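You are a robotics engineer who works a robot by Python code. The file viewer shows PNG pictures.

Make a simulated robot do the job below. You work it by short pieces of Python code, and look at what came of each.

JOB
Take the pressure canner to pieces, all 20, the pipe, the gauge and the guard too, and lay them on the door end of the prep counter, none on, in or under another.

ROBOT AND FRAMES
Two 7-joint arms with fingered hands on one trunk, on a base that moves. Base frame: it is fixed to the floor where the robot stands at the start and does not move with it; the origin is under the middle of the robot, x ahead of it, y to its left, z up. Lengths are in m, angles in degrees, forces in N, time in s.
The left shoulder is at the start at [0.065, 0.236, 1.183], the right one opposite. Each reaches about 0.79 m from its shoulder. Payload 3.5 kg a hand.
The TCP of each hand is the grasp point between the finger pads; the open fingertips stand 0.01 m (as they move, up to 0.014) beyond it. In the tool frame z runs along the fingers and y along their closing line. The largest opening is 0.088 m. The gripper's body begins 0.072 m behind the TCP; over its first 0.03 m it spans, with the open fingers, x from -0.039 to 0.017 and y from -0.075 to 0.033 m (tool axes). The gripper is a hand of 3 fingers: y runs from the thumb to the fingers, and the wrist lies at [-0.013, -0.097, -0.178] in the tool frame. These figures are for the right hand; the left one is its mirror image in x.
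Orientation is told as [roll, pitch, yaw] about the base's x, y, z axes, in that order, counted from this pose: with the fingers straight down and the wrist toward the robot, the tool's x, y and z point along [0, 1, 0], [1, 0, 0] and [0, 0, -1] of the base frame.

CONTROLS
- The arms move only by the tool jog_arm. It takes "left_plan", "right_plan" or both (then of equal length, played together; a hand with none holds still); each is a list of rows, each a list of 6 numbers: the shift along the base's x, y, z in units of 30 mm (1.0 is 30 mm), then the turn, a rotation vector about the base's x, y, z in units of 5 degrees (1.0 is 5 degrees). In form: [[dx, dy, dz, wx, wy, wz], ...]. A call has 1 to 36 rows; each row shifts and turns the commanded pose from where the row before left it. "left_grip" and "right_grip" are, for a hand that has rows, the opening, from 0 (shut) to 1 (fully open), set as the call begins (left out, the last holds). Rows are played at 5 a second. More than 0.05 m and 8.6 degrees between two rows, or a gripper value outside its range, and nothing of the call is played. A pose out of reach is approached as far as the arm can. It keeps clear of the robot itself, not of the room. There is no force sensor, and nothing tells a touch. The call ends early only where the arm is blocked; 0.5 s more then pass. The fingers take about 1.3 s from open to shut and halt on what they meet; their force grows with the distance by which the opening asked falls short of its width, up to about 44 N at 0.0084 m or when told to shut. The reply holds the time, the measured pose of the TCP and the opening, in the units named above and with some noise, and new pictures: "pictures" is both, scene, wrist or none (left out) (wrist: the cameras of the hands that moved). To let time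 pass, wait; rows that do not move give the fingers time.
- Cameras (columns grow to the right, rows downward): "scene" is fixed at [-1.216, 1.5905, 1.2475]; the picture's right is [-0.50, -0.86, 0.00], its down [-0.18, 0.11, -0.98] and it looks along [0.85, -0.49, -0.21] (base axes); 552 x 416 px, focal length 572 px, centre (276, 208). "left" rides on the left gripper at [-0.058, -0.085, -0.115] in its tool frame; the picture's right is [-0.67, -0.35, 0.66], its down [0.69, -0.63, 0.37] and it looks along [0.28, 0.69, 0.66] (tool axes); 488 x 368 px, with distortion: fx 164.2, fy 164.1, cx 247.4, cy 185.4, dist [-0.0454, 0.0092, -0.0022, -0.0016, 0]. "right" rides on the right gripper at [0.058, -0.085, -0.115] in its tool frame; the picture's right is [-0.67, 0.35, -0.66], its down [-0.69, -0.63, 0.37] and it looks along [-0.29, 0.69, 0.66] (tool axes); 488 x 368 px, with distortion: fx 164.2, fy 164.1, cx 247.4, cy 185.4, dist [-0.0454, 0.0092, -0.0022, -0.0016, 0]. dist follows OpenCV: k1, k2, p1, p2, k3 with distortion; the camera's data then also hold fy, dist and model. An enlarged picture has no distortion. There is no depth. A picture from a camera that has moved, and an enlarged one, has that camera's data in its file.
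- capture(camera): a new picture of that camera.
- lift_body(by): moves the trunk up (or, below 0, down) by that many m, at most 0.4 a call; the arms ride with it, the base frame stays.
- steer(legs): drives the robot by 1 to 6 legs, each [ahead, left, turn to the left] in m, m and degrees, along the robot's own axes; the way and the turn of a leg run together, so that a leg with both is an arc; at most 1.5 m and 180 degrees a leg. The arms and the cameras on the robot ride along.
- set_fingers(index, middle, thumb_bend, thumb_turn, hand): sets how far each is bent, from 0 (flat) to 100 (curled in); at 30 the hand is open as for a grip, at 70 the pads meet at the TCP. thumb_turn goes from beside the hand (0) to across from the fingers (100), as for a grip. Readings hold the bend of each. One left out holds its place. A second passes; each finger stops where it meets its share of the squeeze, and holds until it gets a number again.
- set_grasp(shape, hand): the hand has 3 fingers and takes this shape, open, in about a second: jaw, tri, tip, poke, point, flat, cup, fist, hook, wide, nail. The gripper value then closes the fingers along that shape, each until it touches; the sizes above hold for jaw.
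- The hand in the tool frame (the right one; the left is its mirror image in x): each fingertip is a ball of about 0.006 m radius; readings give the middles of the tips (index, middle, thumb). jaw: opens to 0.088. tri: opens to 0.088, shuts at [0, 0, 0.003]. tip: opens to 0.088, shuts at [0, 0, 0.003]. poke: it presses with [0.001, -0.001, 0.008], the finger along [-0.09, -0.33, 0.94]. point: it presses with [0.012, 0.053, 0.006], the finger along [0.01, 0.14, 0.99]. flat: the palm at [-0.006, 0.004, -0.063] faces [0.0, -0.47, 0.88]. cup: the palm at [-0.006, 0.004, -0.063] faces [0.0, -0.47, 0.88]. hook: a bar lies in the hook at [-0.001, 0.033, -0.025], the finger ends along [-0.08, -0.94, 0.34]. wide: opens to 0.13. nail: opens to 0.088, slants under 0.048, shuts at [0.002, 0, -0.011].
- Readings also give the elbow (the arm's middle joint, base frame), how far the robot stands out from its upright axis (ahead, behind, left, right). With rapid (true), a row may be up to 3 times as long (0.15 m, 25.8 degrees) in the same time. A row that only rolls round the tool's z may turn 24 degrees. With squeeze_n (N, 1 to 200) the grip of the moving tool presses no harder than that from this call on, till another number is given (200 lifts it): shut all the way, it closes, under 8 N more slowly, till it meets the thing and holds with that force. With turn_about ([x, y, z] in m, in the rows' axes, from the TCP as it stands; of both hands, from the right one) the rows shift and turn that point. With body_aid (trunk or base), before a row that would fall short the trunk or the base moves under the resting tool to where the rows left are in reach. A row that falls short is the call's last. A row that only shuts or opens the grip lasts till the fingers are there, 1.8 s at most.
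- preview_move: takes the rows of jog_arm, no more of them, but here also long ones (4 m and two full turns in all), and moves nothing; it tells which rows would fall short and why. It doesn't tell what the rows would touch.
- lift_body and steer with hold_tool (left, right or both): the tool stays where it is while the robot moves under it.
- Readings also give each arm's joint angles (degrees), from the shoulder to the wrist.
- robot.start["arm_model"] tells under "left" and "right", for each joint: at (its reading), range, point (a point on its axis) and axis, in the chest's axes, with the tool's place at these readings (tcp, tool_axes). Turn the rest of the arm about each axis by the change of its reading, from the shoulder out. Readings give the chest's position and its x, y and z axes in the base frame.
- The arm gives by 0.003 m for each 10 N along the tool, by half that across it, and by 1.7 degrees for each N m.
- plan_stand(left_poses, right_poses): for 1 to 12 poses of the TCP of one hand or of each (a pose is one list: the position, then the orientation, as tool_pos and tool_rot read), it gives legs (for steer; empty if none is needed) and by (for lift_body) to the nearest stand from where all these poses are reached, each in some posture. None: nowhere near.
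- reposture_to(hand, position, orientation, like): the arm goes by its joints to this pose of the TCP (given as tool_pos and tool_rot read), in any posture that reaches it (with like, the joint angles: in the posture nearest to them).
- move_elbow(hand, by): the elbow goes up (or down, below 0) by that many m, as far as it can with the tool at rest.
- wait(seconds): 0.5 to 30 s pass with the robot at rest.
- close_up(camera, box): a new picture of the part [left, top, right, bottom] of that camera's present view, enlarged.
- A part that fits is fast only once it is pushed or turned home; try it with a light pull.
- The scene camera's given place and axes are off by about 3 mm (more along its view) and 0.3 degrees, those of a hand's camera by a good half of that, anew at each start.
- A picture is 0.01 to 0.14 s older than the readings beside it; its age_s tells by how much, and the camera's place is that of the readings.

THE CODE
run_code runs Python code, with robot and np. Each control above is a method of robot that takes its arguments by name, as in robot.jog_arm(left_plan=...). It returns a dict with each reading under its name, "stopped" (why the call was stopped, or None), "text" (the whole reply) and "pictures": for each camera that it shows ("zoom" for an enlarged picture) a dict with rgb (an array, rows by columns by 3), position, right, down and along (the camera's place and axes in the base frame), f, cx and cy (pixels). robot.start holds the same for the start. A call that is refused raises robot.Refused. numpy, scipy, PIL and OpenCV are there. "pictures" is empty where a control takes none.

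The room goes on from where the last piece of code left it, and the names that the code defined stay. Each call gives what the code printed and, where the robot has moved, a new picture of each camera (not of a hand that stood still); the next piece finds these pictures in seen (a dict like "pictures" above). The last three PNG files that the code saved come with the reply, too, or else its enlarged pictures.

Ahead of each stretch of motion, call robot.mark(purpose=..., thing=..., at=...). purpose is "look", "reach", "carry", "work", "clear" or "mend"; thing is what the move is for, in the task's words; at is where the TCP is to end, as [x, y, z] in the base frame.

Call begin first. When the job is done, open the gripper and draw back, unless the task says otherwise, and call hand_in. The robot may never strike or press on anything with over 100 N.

Request:
begin()

```text
The code runs in /workdir/runs/start0.
time_s: 0.0
left_tool_pos: [0.381, 0.294, 1.226]
left_tool_rot: [-0.1, 0.0, 0.1]
left_opening: 0.0874
left_shape: jaw
left_bend: [30.0, 30.0, 30.0, 97.0]
left_fingertips: [[-0.0052, 0.0485, 0.0015], [0.0085, 0.0496, 0.0026], [-0.0005, -0.0507, 0.0013]]
left_joint angles: [78.1, 99.6, -26.1, 125.8, 135.2, -112.0, 89.2]
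left_elbow: [0.1311, 0.5154, 1.2771]
right_tool_pos: [0.4007, -0.0511, 1.2993]
right_tool_rot: [0.1, 0.1, 0.1]
right_opening: 0.0876
right_shape: jaw
right_bend: [30.0, 30.0, 30.0, 97.0]
right_fingertips: [[0.0048, 0.0488, 0.0018], [-0.0098, 0.0498, 0.0031], [0.0002, -0.0496, 0.0012]]
right_joint angles: [142.7, 58.1, -83.3, 105.2, -110.0, 107.3, -136.3]
right_elbow: [0.2315, -0.337, 1.4276]
trunk travel left (down, up): [-0.25, 0.205]
robot x, y, heading: [0.0025, 0.0006, -0.1]
stands out: [0.466, 0.23, 0.584, 0.396]
chest position: [0.0067, 0.0009, 1.1742]
chest axes: [[0.9935, -0.0001, -0.1138], [0.0, 1.0, -0.001], [0.1138, 0.001, 0.9935]]
at 0 s; pictures: scene, right, left
```

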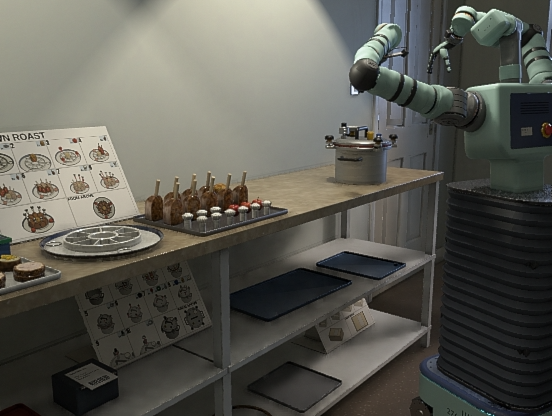

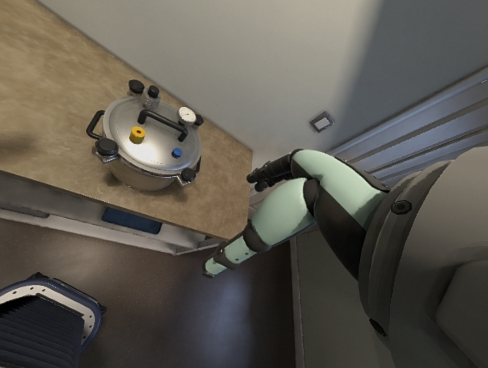

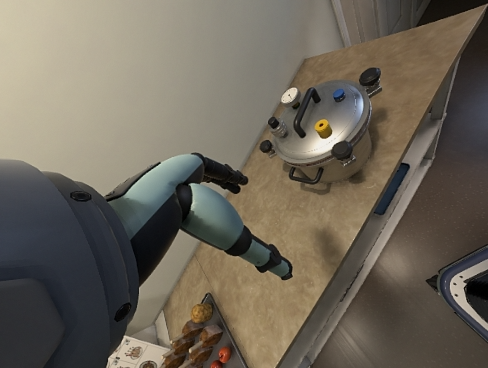

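```python
import json
print(robot.start.keys())
for k,v in robot.start['pictures'].items():
    print(k,{a:b for a,b in v.items() if a!='rgb'})
print(robot.start['arm_model'])
r=robot.close_up(camera='scene',box=[310,105,415,195])
print(r['text'])
r=robot.close_up(camera='right',box=[75,65,225,200])
r=robot.close_up(camera='left',box=[250,55,400,195])
```

```text
dict_keys(['stopped', 'text', 'time_s', 'left_tool_pos', 'left_tool_rot', 'left_opening', 'left_shape', 'left_bend', 'left_fingertips', 'left_joint angles', 'left_elbow', 'right_tool_pos', 'right_tool_rot', 'right_opening', 'right_shape', 'right_bend', 'right_fingertips', 'right_joint angles', 'right_elbow', 'trunk travel left (down, up)', 'robot x, y, heading', 'stands out', 'chest position', 'chest axes', 'pictures', 'arm_model'])
scene {'position': array([-1.216 ,  1.5905,  1.2475]), 'right': array([-0.5022, -0.8647,  0.    ]), 'down': array([-0.1812,  0.1052, -0.9778]), 'along': array([ 0.8455, -0.4911, -0.2095]), 'f': 571.5, 'cx': 276.0, 'cy': 208.0, 'age_s': 0.108}
right {'position': array([0.3176, 0.0072, 1.4134]), 'right': array([ 0.3507, -0.6694,  0.6549]), 'down': array([-0.6285, -0.6867, -0.3653]), 'along': array([ 0.6942, -0.2835, -0.6616]), 'f': 164.2, 'cx': 247.4, 'cy': 185.4, 'fy': 164.1, 'dist': array([-0.0454,  0.0092, -0.0022, -0.0016,  0.    ]), 'model': 'radial', 'age_s': 0.087}
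left {'position': array([0.2956, 0.236 , 1.3418]), 'right': array([-0.3491, -0.6701, -0.655 ]), 'down': array([-0.6302,  0.6852, -0.3651]), 'along': array([ 0.6935,  0.2853, -0.6615]), 'f': 164.2, 'cx': 247.4, 'cy': 185.4, 'fy': 164.1, 'dist': array([-0.0454,  0.0092, -0.0022, -0.0016,  0.    ]), 'model': 'radial', 'age_s': 0.098}
{'left': {'at': [78.14, 99.57, -26.14, 125.83, 135.21, -111.99, 89.16], 'range': [[-66.0, 170.0], [-23.0, 147.0], [-147.0, 147.0], [2.0, 144.0], [-164.0, 164.0], [-164.0, 164.0], [-172.0, 172.0]], 'point': [[0.0373, 0.1719, 0.0011], [0.0568, 0.2346, 0.0164], [0.0684, 0.3208, 0.0406], [0.1133, 0.5137, 0.1184], [0.165, 0.4586, 0.1775], [0.2465, 0.3043, 0.2632], [0.2844, 0.3043, 0.2233]], 'axis': [[0.0007, -0.9551, -0.2964], [0.2035, -0.2901, 0.9351], [-0.1292, -0.9547, -0.2681], [0.7816, 0.0684, -0.62], [-0.4192, 0.7937, -0.4409], [-0.9718, -0.0138, -0.2354], [-0.69, -0.0009, 0.7238]], 'slides': [False, False, False, False, False, False, False], 'tcp': [0.3632, 0.2918, 0.0977], 'tool_axes': [[-0.0011, 1.0, 0.0002], [0.9933, 0.0011, 0.1155], [0.1155, 0.0003, -0.9933]]}, 'right': {'at': [142.74, 58.08, -83.3, 105.18, -109.97, 107.28, -136.34], 'range': [[-66.0, 170.0], [-23.0, 147.0], [-147.0, 147.0], [2.0, 144.0], [-164.0, 164.0], [-164.0, 164.0], [-172.0, 172.0]], 'point': [[0.0374, -0.1741, 0.0008], [0.0494, -0.231, 0.035], [0.0906, -0.2715, 0.1044], [0.1954, -0.3403, 0.2763], [0.2259, -0.2566, 0.312], [0.259, -0.0667, 0.337], [0.2969, -0.0665, 0.2971]], 'axis': [[-0.0005, -0.9556, 0.2946], [0.7971, -0.1783, -0.5769], [0.4561, -0.4483, 0.7688], [-0.8378, 0.0749, 0.5408], [0.1701, 0.9771, 0.1281], [-0.0894, 0.6288, -0.7724], [0.6891, 0.0032, -0.7247]], 'slides': [False, False, False, False, False, False, False], 'tcp': [0.3755, -0.0533, 0.1714],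 'tool_axes': [[-0.0013, 1.0, 0.0032], [0.9935, 0.0009, 0.1142], [0.1142, 0.0033, -0.9935]]}}
4.62 times; it has an f, cx and cy of its own
at 0 s; pictures: 002_zoom.png, 003_zoom.png, 004_zoom.png
```

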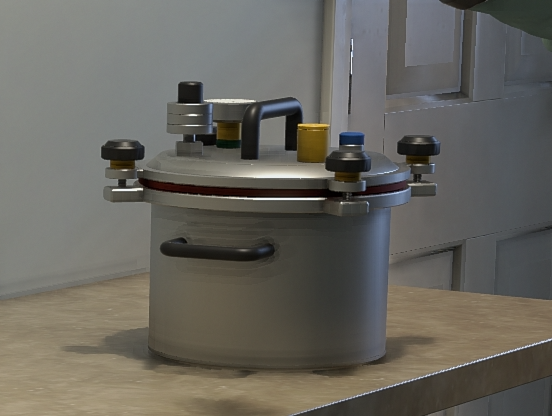

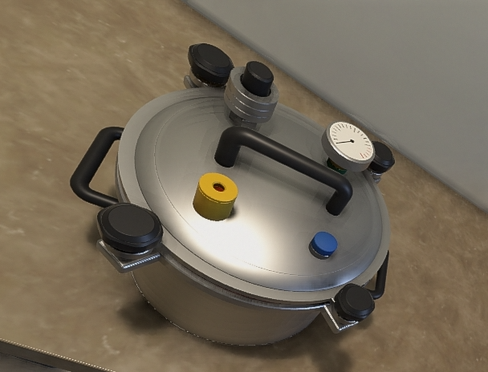

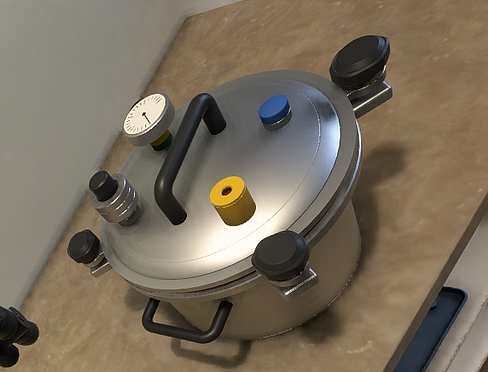

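```python
r=robot.close_up(camera='scene',box=[70,255,220,370])
r=robot.close_up(camera='scene',box=[285,290,385,365])
r=robot.close_up(camera='scene',box=[0,120,150,240])
```

```text
at 0 s; pictures: 005_zoom.png, 006_zoom.png, 007_zoom.png
```

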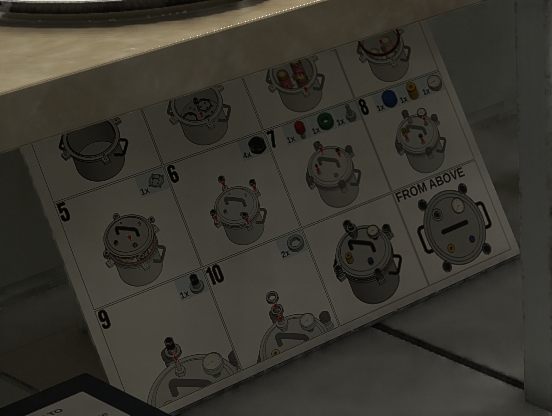

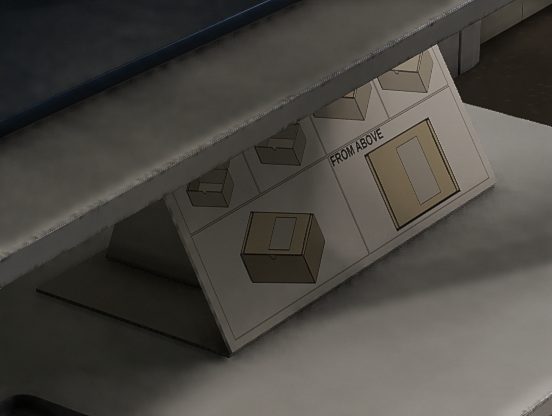

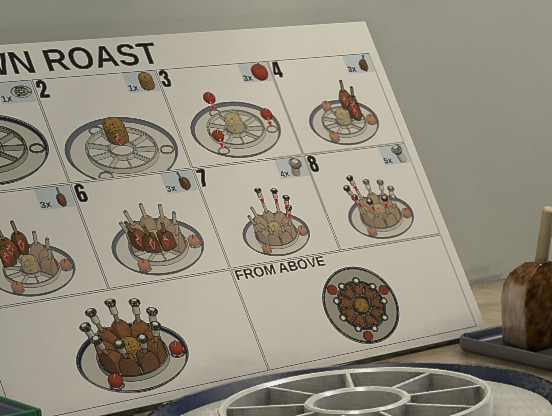

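```python
from PIL import Image
import cv2
def bright(rgb,g=3.0,sc=2):
    a=np.clip(rgb.astype(float)*g,0,255).astype(np.uint8)
    return cv2.resize(a,None,fx=sc,fy=sc,interpolation=cv2.INTER_CUBIC)
def avgzoom(cam,box,n=6):
    ims=[]
    for i in range(n):
        r=robot.close_up(camera=cam,box=box)
        ims.append(r['pictures']['zoom']['rgb'].astype(float))
    p=dict(r['pictures']['zoom']); p['rgb']=np.mean(ims,0)
    return p
for i,b in enumerate([[75,272,145,325],[135,258,205,311],[95,308,175,368]]):
    p=avgzoom('scene',b,4)
    Image.fromarray(bright(p['rgb'])).save(f'sheet{i}.png')
```

```text
at 0 s; pictures: sheet0.png, sheet1.png, sheet2.png
```

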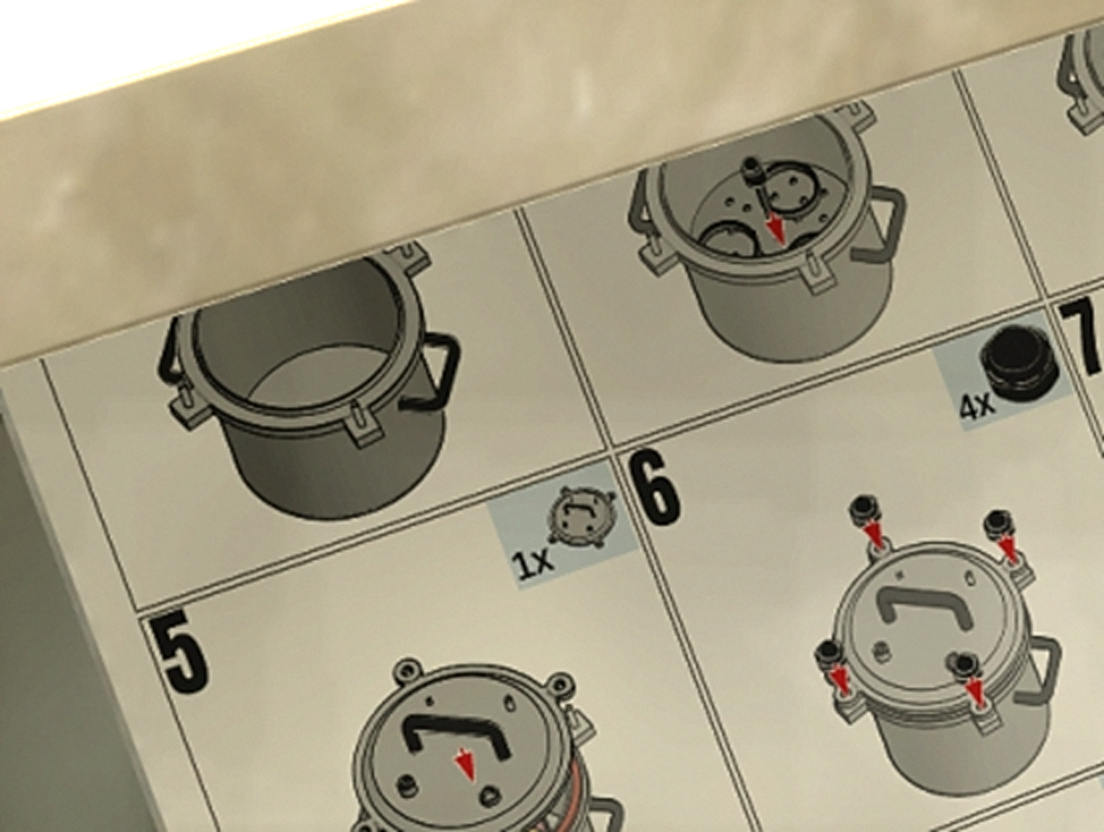

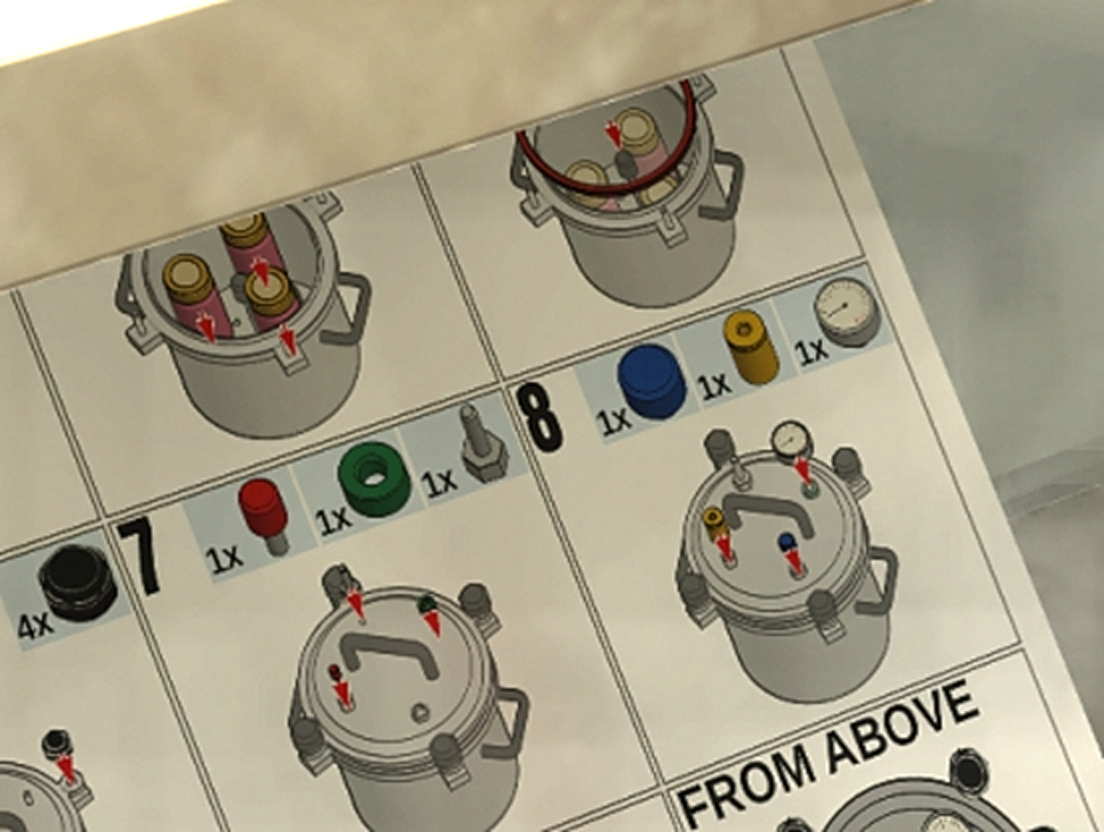

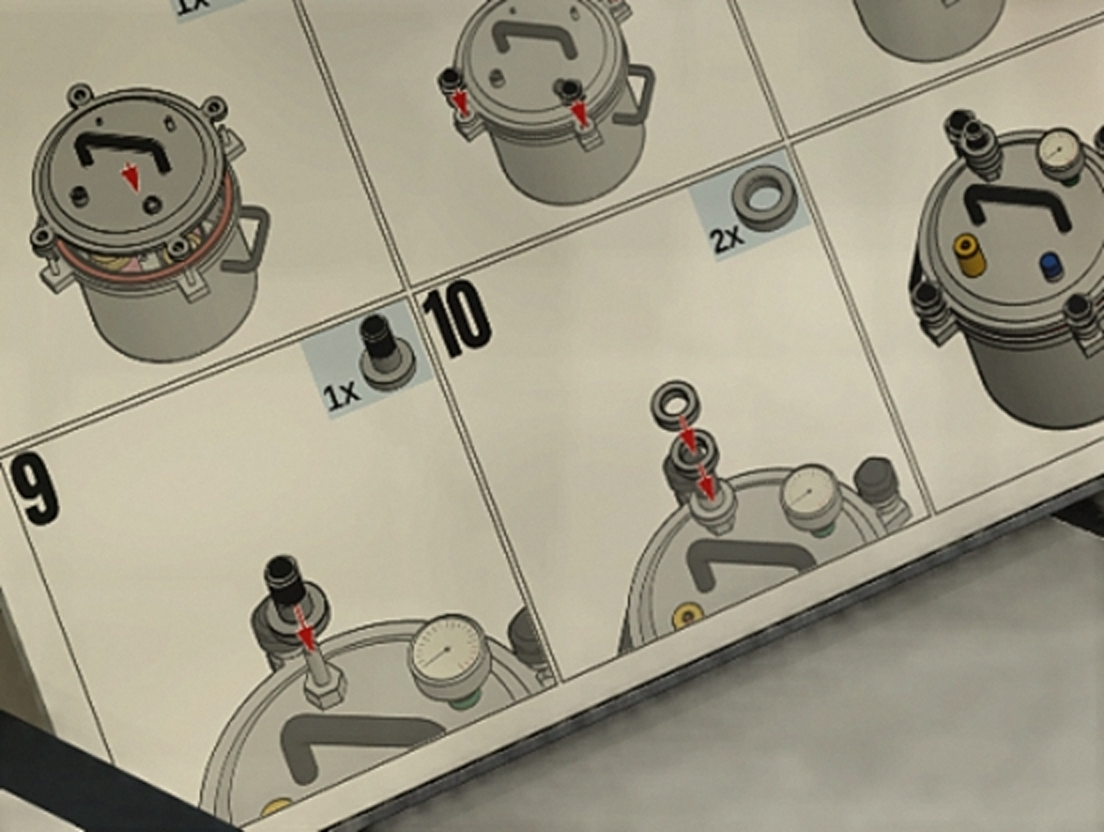

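```python
from scipy.spatial.transform import Rotation as Rot
from scipy.optimize import least_squares
np.set_printoptions(precision=4,suppress=True,linewidth=160)
def ray(p,u,v):
    if 'dist' in p and p.get('dist') is not None:
        K=np.array([[p['f'],0,p['cx']],[0,p.get('fy',p['f']),p['cy']],[0,0,1]])
        xy=cv2.undistortPointsIter(np.array([[[u,v]]],float),K,np.array(p['dist']),None,None,(3,100,1e-9))[0,0]
    else:
        xy=[(u-p['cx'])/p['f'],(v-p['cy'])/p['f']]
    d=p['right']*xy[0]+p['down']*xy[1]+p['along']
    return np.array(p['position']),d/np.linalg.norm(d)
def proj(p,X):
    X=np.atleast_2d(X)-p['position']
    x=X@p['right']/(X@p['along']); y=X@p['down']/(X@p['along'])
    if 'dist' in p and p.get('dist') is not None:
        k1,k2,p1,p2,k3=p['dist']; r2=x*x+y*y; rad=1+k1*r2+k2*r2*r2+k3*r2**3
        x,y=x*rad+2*p1*x*y+p2*(r2+2*x*x), y*rad+p1*(r2+2*y*y)+2*p2*x*y
    return np.stack([p['cx']+p['f']*x,p['cy']+p.get('fy',p['f'])*y],-1)
def tri(*obs):
    A=np.zeros((3,3));b=np.zeros(3);rs=[]
    for p,u,v in obs:
        o,d=ray(p,u,v);M=np.eye(3)-np.outer(d,d);A+=M;b+=M@o;rs.append((o,M))
    X=np.linalg.solve(A,b)
    return X,[round(float(np.linalg.norm(M@(X-o))),4) for o,M in rs]
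def onz(p,u,v,z):
    o,d=ray(p,u,v);return o+d*(z-o[2])/d[2]
def grid(p,name,g=1.3,sc=2,step=50):
    a=bright(p['rgb'],g,sc).copy()
    H,W=p['rgb'].shape[:2]
    for x in range(0,W,step):
        cv2.line(a,(x*sc,0),(x*sc,8),(255,255,0),1);cv2.putText(a,str(x),(x*sc+2,20),0,0.4,(255,255,0),1)
    for y in range(0,H,step):
        cv2.line(a,(0,y*sc),(8,y*sc),(255,255,0),1);cv2.putText(a,str(y),(10,y*sc+4),0,0.4,(255,255,0),1)
    Image.fromarray(a).save(name)
S0=avgzoom('scene',[318,115,406,188]);R0=avgzoom('right',[80,72,212,195]);L0=avgzoom('left',[252,58,392,195])
for p,n in ((S0,'S0'),(R0,'R0'),(L0,'L0')):
    print({a:b for a,b in p.items() if a!='rgb'},p['rgb'].shape); grid(p,n+'.png')
```

```text
{'position': array([-1.216 ,  1.5905,  1.2475]), 'right': array([-0.5022, -0.8647,  0.    ]), 'down': array([-0.1812,  0.1052, -0.9778]), 'along': array([ 0.8455, -0.4911, -0.2095]), 'f': 3256.6, 'cx': -214.1, 'cy': 530.0, 'age_s': 0.108} (416, 552, 3)
{'position': array([0.3176, 0.0072, 1.4134]), 'right': array([ 0.3507, -0.6694,  0.6549]), 'down': array([-0.6285, -0.6867, -0.3653]), 'along': array([ 0.6942, -0.2835, -0.6616]), 'f': 476.4, 'cx': 548.6, 'cy': 342.3, 'age_s': 0.087} (372, 488, 3)
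{'position': array([0.2956, 0.236 , 1.3418]), 'right': array([-0.3491, -0.6701, -0.655 ]), 'down': array([-0.6302,  0.6852, -0.3651]), 'along': array([ 0.6935,  0.2853, -0.6615]), 'f': 426.3, 'cx': 40.4, 'cy': 345.7, 'age_s': 0.098} (372, 488, 3)
at 0 s; pictures: S0.png, R0.png, L0.png
```

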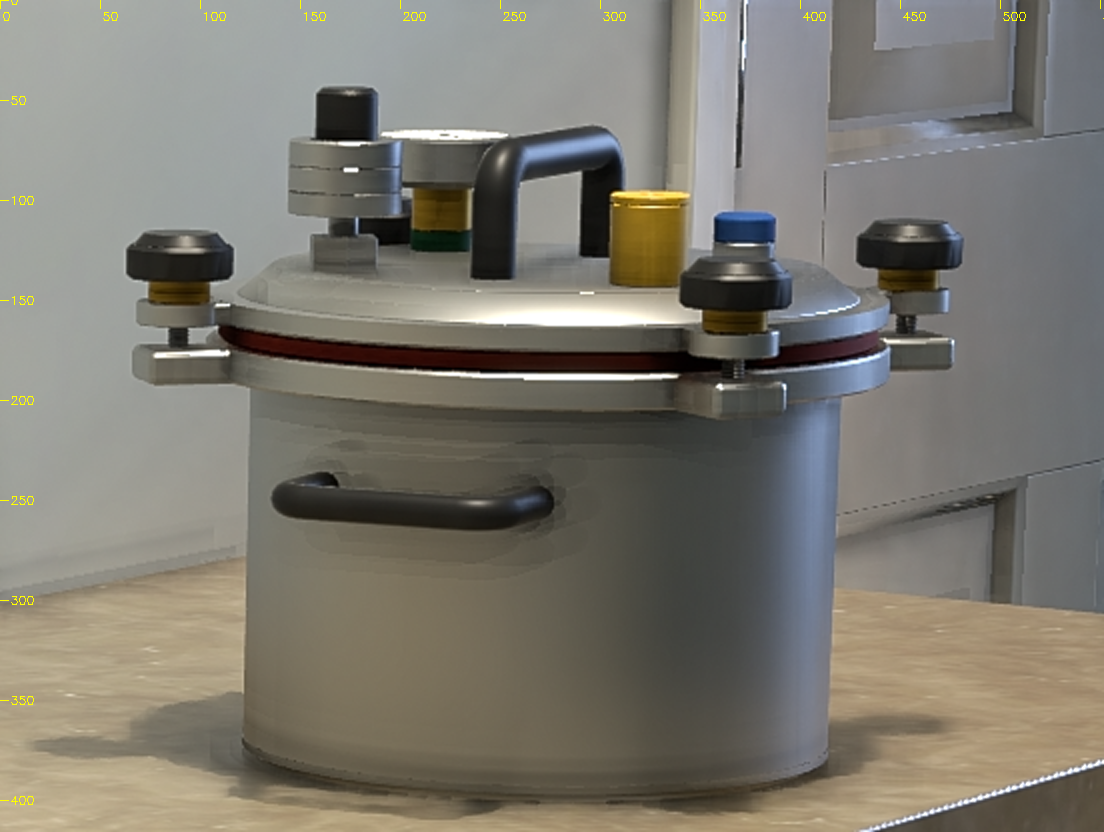

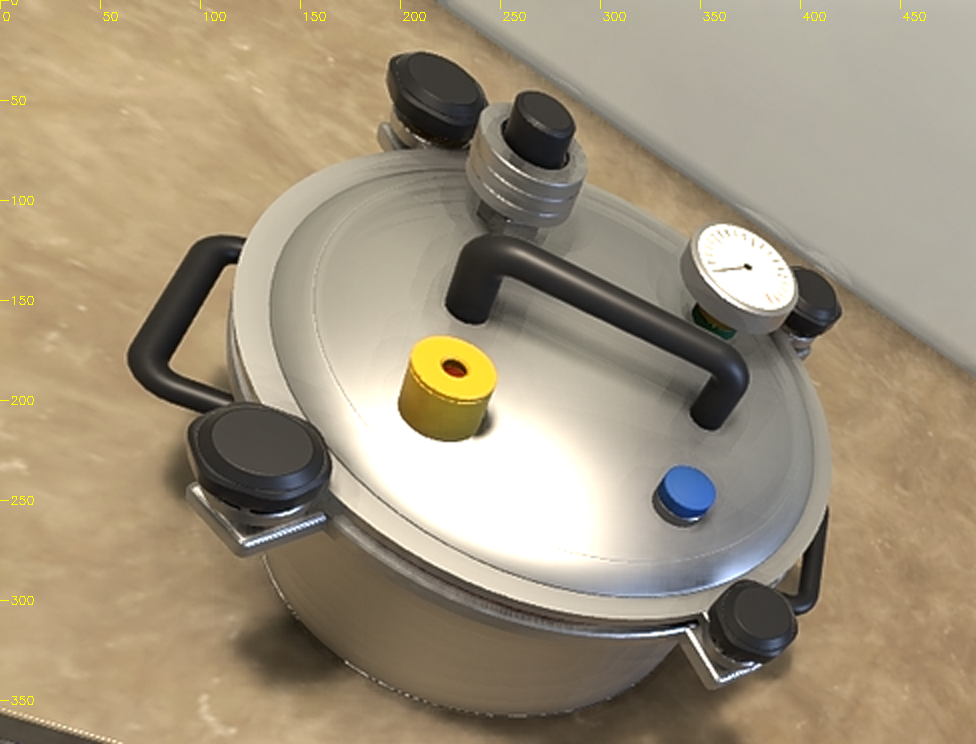

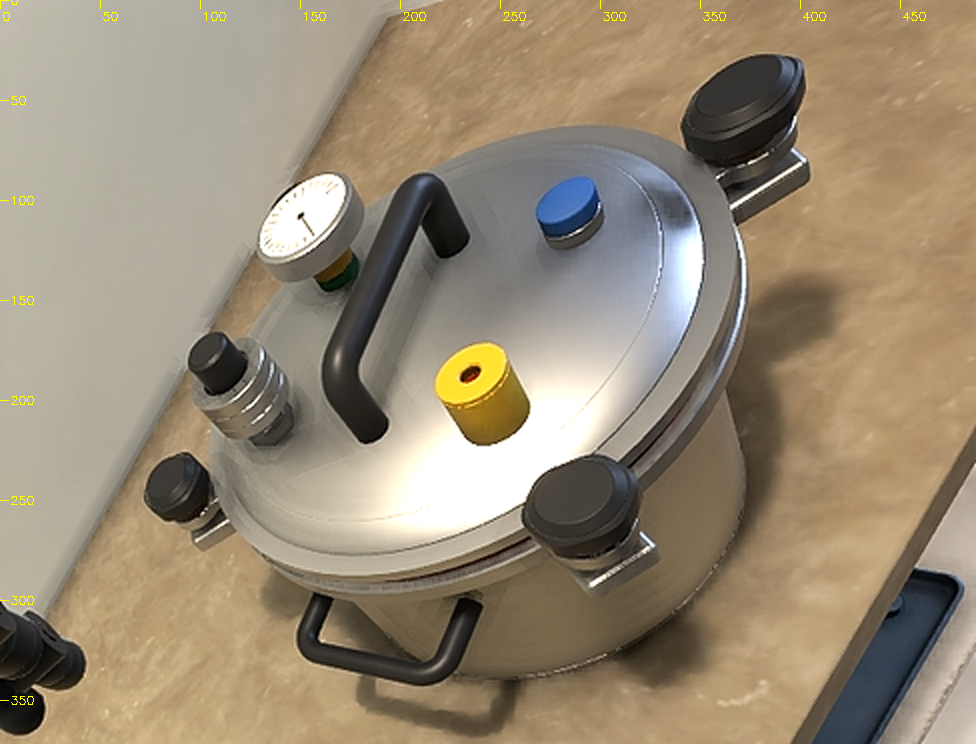

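```python
F={'guard':((454,368),(470,375),(650,195)),'gauge':((747,267),(301,216),(445,134)),'cap':((688,488),(567,200),(745,214)),
'reg':((545,113),(210,352),(347,89)),'kNL':((258,447),(580,495),(735,260)),'kNR':((757,616),(738,92),(910,221)),'kFL':((441,83),(172,480),(180,233))}
P={}
for k,(r_,l_,s_) in F.items():
    X,e=tri((R0,r_[0]/2,r_[1]/2),(L0,l_[0]/2,l_[1]/2))
    X3,e3=tri((R0,r_[0]/2,r_[1]/2),(L0,l_[0]/2,l_[1]/2),(S0,s_[0]/2,s_[1]/2))
    P[k]=X
    print(k,X,e,X3,e3, proj(S0,X)*2, s_)
sp=robot.start['pictures']
for n in ('scene','right','left'):
    p=robot.capture(camera=n)['pictures'][n]
    globals()['F_'+n]=p
    grid(p,f'full_{n}.png')
```

```text
guard [0.5497 0.1455 1.07  ] [0.0008, 0.0008] [0.5465 0.1436 1.0712] [0.0029, 0.0025, 0.0049] [[626.8314 192.3888]] (650, 195)
gauge [0.6916 0.1244 1.0824] [0.0006, 0.0006] [0.6874 0.1228 1.0834] [0.0028, 0.0024, 0.0047] [[423.9606 128.8498]] (445, 134)
cap [0.5923 0.0665 1.0578] [0.001, 0.001] [0.5895 0.0649 1.0584] [0.0033, 0.0022, 0.0051] [[723.2151 209.5683]] (745, 214)
reg [0.6442 0.2016 1.1025] [0.0012, 0.0012] [0.6412 0.2002 1.1036] [0.0025, 0.0014, 0.0028] [[332.0934  86.9728]] (347, 89)
kNL [0.4868 0.1566 1.0535] [0.0008, 0.0008] [0.4853 0.1552 1.0536] [0.0024, 0.0015, 0.0036] [[718.9193 255.8918]] (735, 260)
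kNR [0.5721 0.0091 1.0524] [0.0005, 0.0005] [0.5684 0.0078 1.0543] [0.0029, 0.0032, 0.0056] [[884.3097 222.159 ]] (910, 221)
kFL [0.6634 0.2561 1.0529] [0.0011, 0.0011] [0.6615 0.255  1.0537] [0.0019, 0.0008, 0.0018] [[170.5704 231.4501]] (180, 233)
at 0 s; pictures: full_scene.png, full_right.png, full_left.png
```

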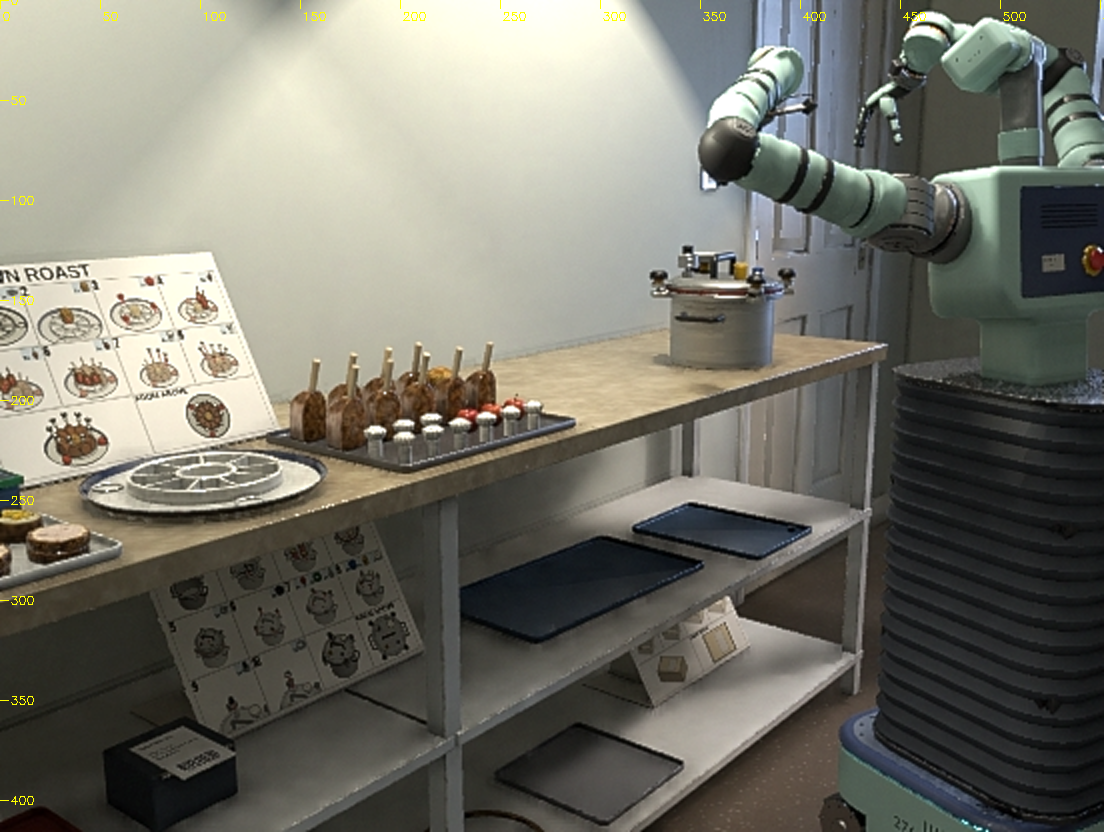

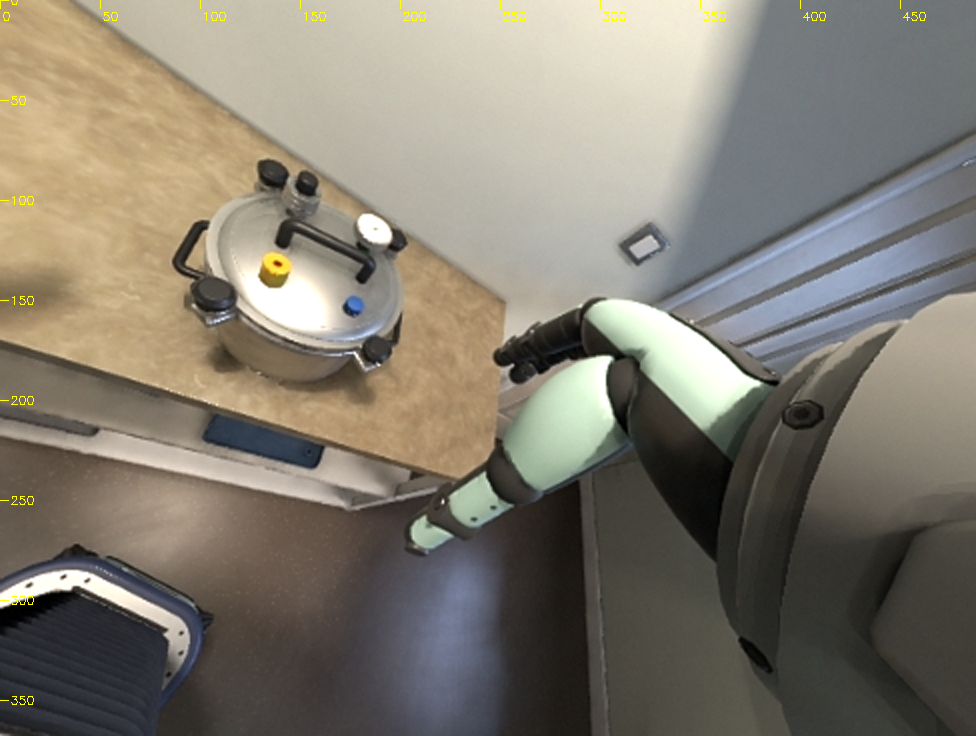

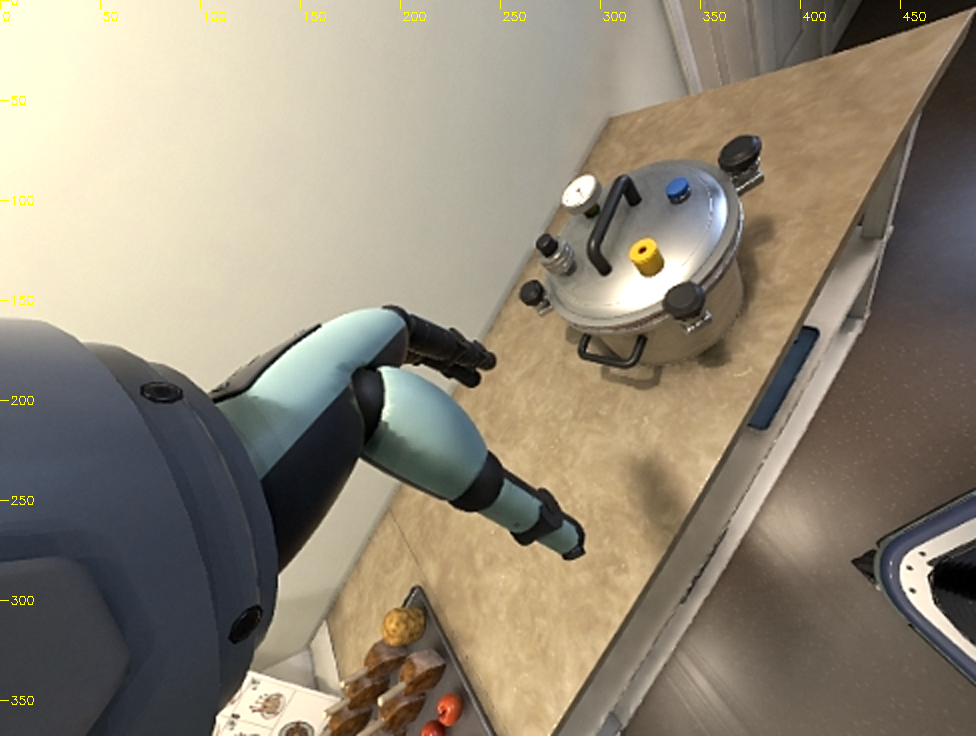

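```python
print(tri((F_right,505/2,302/2),(F_left,610/2,117/2)))
print(tri((F_scene,886/2,345/2),(F_left,970/2,12/2)))
for z in (0.89,0.90,0.91):
    print(z)
    for n,p,uv in [('BR r',F_right,(505,302)),('BR l',F_left,(610,117)),('FR l',F_left,(970,12)),('FR s',F_scene,(886,345)),('front r',F_right,(0,340)),('front r',F_right,(440,474)),('front l',F_left,(552,734)),('front l',F_left,(760,400)),('front s',F_scene,(0,607)),('front s',F_scene,(440,470)),
      ('back r',F_right,(75,0)),('back l',F_left,(330,612)),('seam',F_left,(390,515)),('seam',F_left,(520,715)),('tray',F_left,(417,587)),('tray s',F_scene,(577,420))]:
        print(n,onz(p,uv[0]/2,uv[1]/2,z))
```

```text
(array([ 1.1082, -0.1446,  0.879 ]), [0.0009, 0.0009])
(array([ 0.6354, -0.3584,  0.8583]), [0.0056, 0.0056])
0.89
BR r [ 1.0936 -0.1414  0.89  ]
BR l [ 1.0872 -0.1353  0.89  ]
FR l [ 0.615  -0.3135  0.89  ]
FR s [ 0.4903 -0.2126  0.89  ]
front r [0.3798 0.2713 0.89  ]
front r [ 0.575  -0.2221  0.89  ]
front l [0.2551 0.5952 0.89  ]
front l [0.4205 0.1597 0.89  ]
front s [-0.2019  1.5369  0.89  ]
front s [0.023  1.0293 0.89  ]
back r [0.775  0.6765 0.89  ]
back l [0.5918 1.1046 0.89  ]
seam [0.6828 0.8314 0.89  ]
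seam [0.2833 0.6343 0.89  ]
tray [0.5078 0.7844 0.89  ]
tray s [0.1841 0.7348 0.89  ]
0.9
BR r [ 1.0787 -0.1386  0.9   ]
BR l [ 1.0697 -0.1271  0.9   ]
FR l [ 0.608  -0.3013  0.9   ]
FR s [ 0.4425 -0.1622  0.9   ]
front r [0.3786 0.2663 0.9   ]
front r [ 0.5701 -0.2178  0.9   ]
front l [0.256  0.5872 0.9   ]
front l [0.4178 0.1614 0.9   ]
front s [-0.2303  1.5384  0.9   ]
front s [-0.0117  1.045   0.9   ]
back r [0.7663 0.6637 0.9   ]
back l [0.5853 1.0854 0.9   ]
seam [0.6742 0.8182 0.9   ]
seam [0.2835 0.6255 0.9   ]
tray [0.5031 0.7722 0.9   ]
tray s [0.1449 0.7587 0.9   ]
0.91
BR r [ 1.0639 -0.1357  0.91  ]
BR l [ 1.0522 -0.1188  0.91  ]
FR l [ 0.6009 -0.2892  0.91  ]
FR s [ 0.3948 -0.1118  0.91  ]
front r [0.3774 0.2612 0.91  ]
front r [ 0.5651 -0.2134  0.91  ]
front l [0.2569 0.5793 0.91  ]
front l [0.415  0.1631 0.91  ]
front s [-0.2586  1.5399  0.91  ]
front s [-0.0463  1.0607  0.91  ]
back r [0.7575 0.6509 0.91  ]
back l [0.5787 1.0661 0.91  ]
seam [0.6656 0.8051 0.91  ]
seam [0.2838 0.6166 0.91  ]
tray [0.4984 0.7601 0.91  ]
tray s [0.1058 0.7827 0.91  ]
at 0 s; pictures: none, as the robot has not moved
```

```python
C=(P['kNR'][:2]+P['kFL'][:2])/2
print('centre',C)
# correct the scene camera by a small rotation (and shift along view) from the triangulated tops
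def corr(p,x):
    q=dict(p);R=Rot.from_rotvec(x[:3]).as_matrix()
    for k in ('right','down','along'): q[k]=R@p[k]
    q['position']=p['position']+x[3:6]
    return q
def res(x):
    q=corr(S0,x);r=[]
    for k,(r_,l_,s_) in F.items(): r+=list(proj(q,P[k])[0]-np.array(s_)/2)
    return np.r_[np.array(r)/2,x[:3]/0.005,x[3:]/0.003]
xs=least_squares(res,np.zeros(6)).x;print(xs,res(xs))
def circ(c,r,z,n=90):
    t=np.linspace(0,2*np.pi,n);return np.stack([c[0]+r*np.cos(t),c[1]+r*np.sin(t),np.full(n,z)],1)
def overlay(p,curves,name,g=1.3,sc=2,pts=[]):
    a=bright(p['rgb'],g,sc).copy()
    for i,c in enumerate(curves):
        uv=(proj(p,c)+0.5)*sc-0.5
        cv2.polylines(a,[np.round(uv*8).astype(np.int32)],False,[(0,255,0),(255,0,255),(0,255,255),(255,0,0)][i%4],1,cv2.LINE_AA,3)
    for X in pts:
        uv=(proj(p,X)[0]+0.5)*sc-0.5
        cv2.drawMarker(a,tuple(int(round(t)) for t in uv),(255,0,0),cv2.MARKER_CROSS,9,1)
    Image.fromarray(a).save(name)
cur=[circ(C,0.105,0.875),circ(C,0.121,1.03),circ(C,0.105,0.865)]
overlay(corr(S0,xs),cur,'o1.png');overlay(R0,cur,'o2.png');overlay(L0,cur,'o3.png')
```

```text
centre [0.6177 0.1326]
[ 0.0004 -0.0007  0.0029  0.001  -0.0011 -0.    ] [-1.0571  0.0021 -0.5906 -0.6246 -0.6676 -0.4638  0.9047  0.1624  0.7507 -0.3652 -1.5753  0.9164  2.2326  0.3323  0.0848 -0.1484  0.572   0.3381 -0.3666
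 -0.0004]
at 0 s; pictures: o1.png, o2.png, o3.png
```

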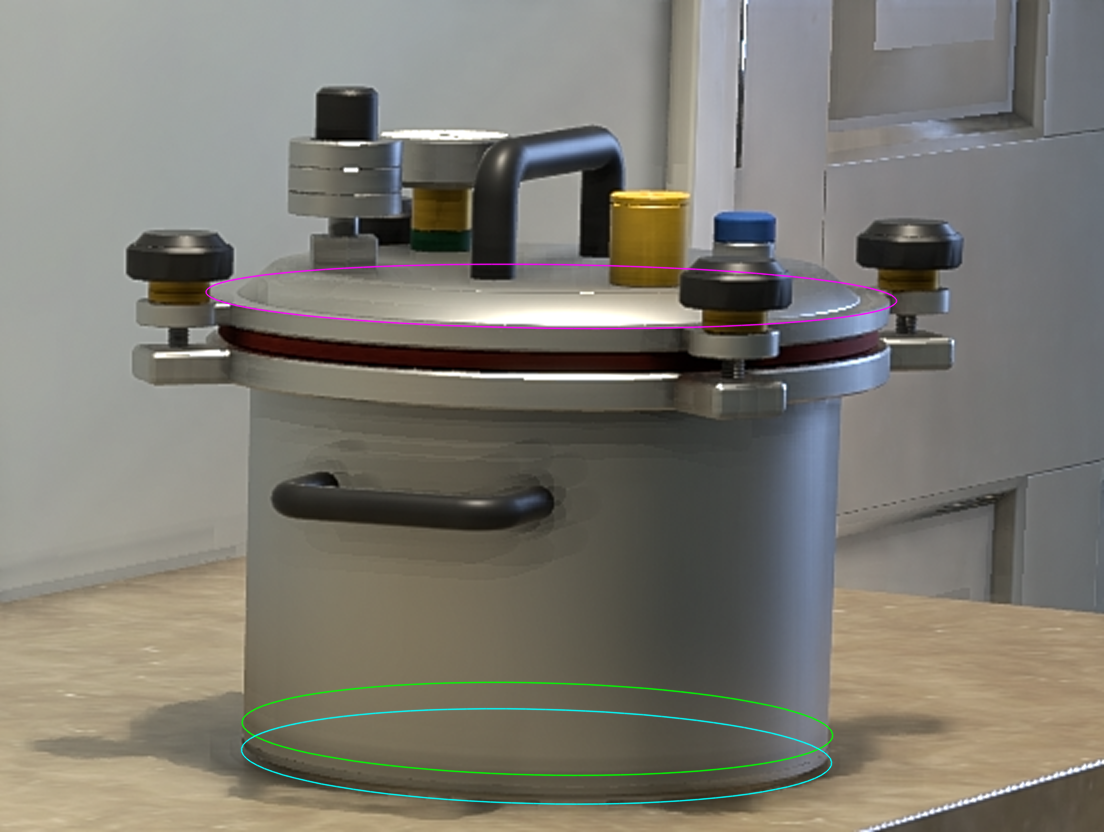

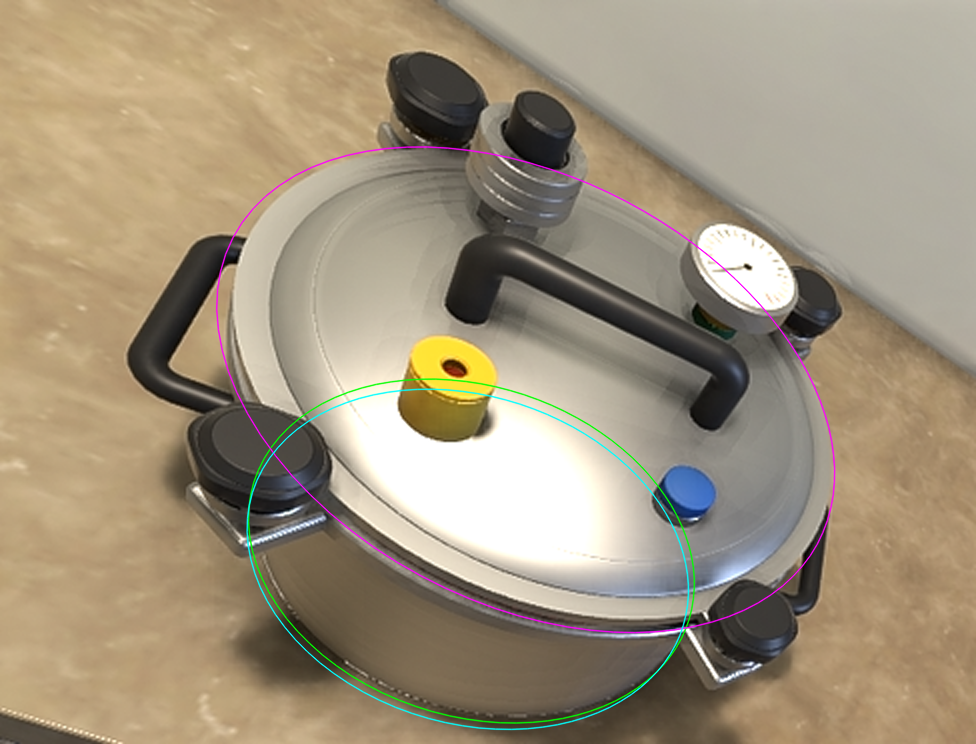

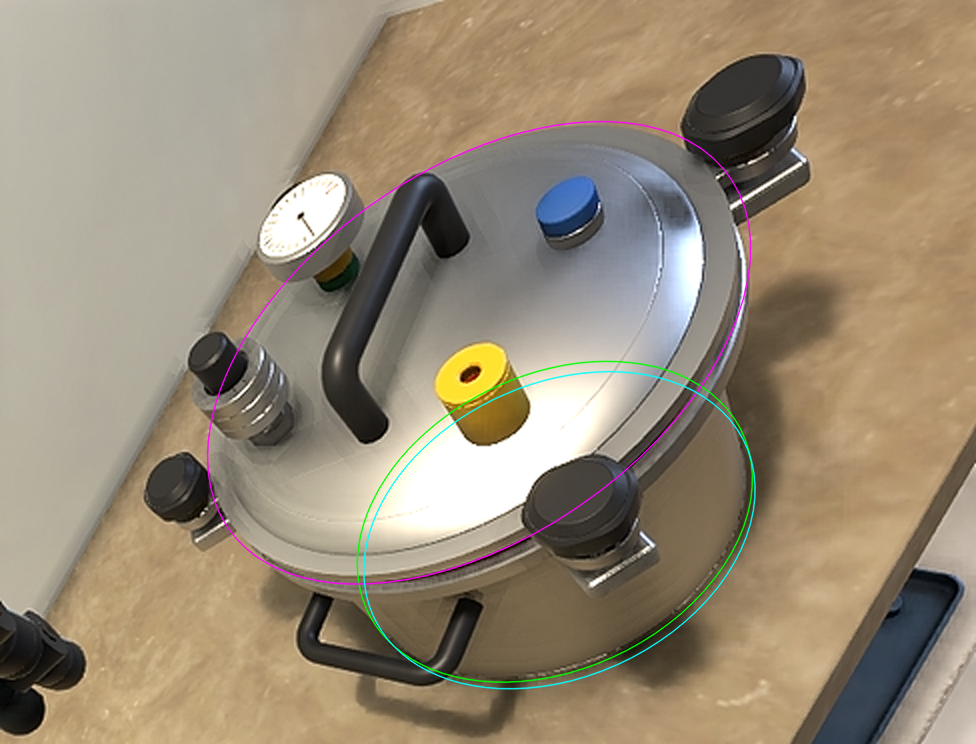

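```python
ZT=0.869
fr=[onz(F_right,0,170,ZT),onz(F_right,220,237,ZT),onz(F_left,276,367,ZT),onz(F_left,380,200,ZT),onz(F_left,485,6,ZT)]
fr=np.array(fr)[:,:2];d=np.linalg.svd(fr-fr.mean(0))[2][0];d*=np.sign(d[1]);V=d;U=np.array([d[1],-d[0]])
HEAD=np.degrees(np.arctan2(U[1],U[0]));print('U',U,'head',HEAD,'front',fr@U)
U0=(fr@U).mean();V0=C@V
def uv(X): return np.array([np.array(X)[:2]@U-U0,np.array(X)[:2]@V-V0])
def xy(u,v): return (u+U0)*U+(v+V0)*V
for n,p,w in [('BR r',F_right,(505,302)),('BR l',F_left,(610,117)),('FR l',F_left,(970,12)),('back r',F_right,(75,0)),('back l',F_left,(330,612)),('seam',F_left,(390,515)),('seam',F_left,(520,715)),('tray',F_left,(417,587))]:
    print(n,uv(onz(p,w[0]/2,w[1]/2,ZT)))
print('pot',uv(C),'robot',uv([0,0]))
AM=robot.start['arm_model']
R_DOWN=np.array([[0,1,0],[1,0,0],[0,0,-1.]]).T
def rotm(rpy): return Rot.from_euler('xyz',rpy,degrees=True).as_matrix()@R_DOWN
def rpy_of(R): return Rot.from_matrix(R@R_DOWN.T).as_euler('xyz',degrees=True)
def fk(h,q,full=False):
    m=AM[h];R=np.eye(3);t=np.zeros(3);pts=[];axs=[]
    for i in range(7):
        a=np.array(m['axis'][i]);a=a/np.linalg.norm(a);p=np.array(m['point'][i])
        pts.append(R@p+t);axs.append(R@a)
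        Ri=Rot.from_rotvec(a*np.radians(q[i]-m['at'][i])).as_matrix()
        t=R@(p-Ri@p)+t;R=R@Ri
    T=np.array(m['tool_axes']).T
    return (R@np.array(m['tcp'])+t,R@T,np.array(pts),np.array(axs))
def ik(h,q0,pos,R,chest_p,chest_R,it=40):
    lo,hi=np.array(AM[h]['range']).T;q=np.array(q0,float)
    pc=chest_R.T@(pos-chest_p);Rc=chest_R.T@R
    for k in range(it):
        p,Rr,pts,axs=fk(h,q)
        e=np.r_[pc-p,0.2*Rot.from_matrix(Rc@Rr.T).as_rotvec()]
        J=np.vstack([np.cross(axs,p-pts).T,0.2*axs.T])
        mid=(lo+hi)/2;s=(q-mid)/((hi-lo)/2)
        Wt=1/(1+ (np.abs(s)>0.9)*20*(np.abs(s)-0.9)/0.1)
        Jw=J*Wt;Ji=(Jw.T@np.linalg.inv(Jw@J.T+1e-4*np.eye(6)))
        dq=Ji@e+(np.eye(7)-Ji@J)@(-0.05*s**5)*(k<it-8)
        dq*=min(1,0.2/np.abs(dq).max())
        q=np.clip(q+np.degrees(dq),lo+1,hi-1)
    return q,np.linalg.norm(e)
ch_R0=np.array(robot.start['chest axes']).T;ch_p0=np.array(robot.start['chest position'])
for h in ('left','right'):
    p,R,pts,axs=fk(h,AM[h]['at']);print(h,ch_R0@p+ch_p0,rpy_of(ch_R0@R)); print((ch_R0@pts.T).T+ch_p0)
print(robot.plan_stand(left_poses=[[*xy(0.40,0.25),0.88,0,0,HEAD],[*xy(0.06,0.3),0.88,0,0,HEAD],[*P['kFL'],0,0,HEAD]],right_poses=[[*xy(0.40,-0.28),0.92,0,0,HEAD],[*P['kNR'],0,0,HEAD]])['text'])
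```

```text
U [0.9296 0.3685] head 21.622592188806127 front [0.4592 0.4589 0.4608 0.4539 0.4606]
BR r [ 0.5325 -0.4471]
BR l [ 0.53   -0.4516]
FR l [ 0.0019 -0.4429]
back r [0.538  0.4659]
back l [0.5262 0.9456]
seam [0.5093 0.6448]
seam [0.0446 0.6071]
tray [0.321  0.6665]
pot [0.1644 0.    ] robot [-0.4587  0.1044]
left [0.3787 0.2928 1.2296] [-0.0396 -0.098   0.0627]
[[0.0439 0.1728 1.1709]
 [0.065  0.2355 1.1838]
 [0.0793 0.3217 1.2064]
 [0.1327 0.5147 1.2784]
 [0.1908 0.4597 1.3313]
 [0.2815 0.3054 1.4073]
 [0.3147 0.3054 1.3634]]
right [ 0.3993 -0.0523  1.3018] [ 0.1324 -0.0228  0.0527]
[[ 0.0439 -0.1732  1.1709]
 [ 0.0598 -0.2301  1.2036]
 [ 0.1086 -0.2705  1.2679]
 [ 0.2323 -0.3391  1.4268]
 [ 0.2666 -0.2554  1.4587]
 [ 0.3024 -0.0655  1.4796]
 [ 0.3355 -0.0653  1.4356]]
legs: [[0.225, -0.075, 0.0], [0.0, 0.0, 30.0]]
by: -0.1
at 0 s; pictures: scene
```

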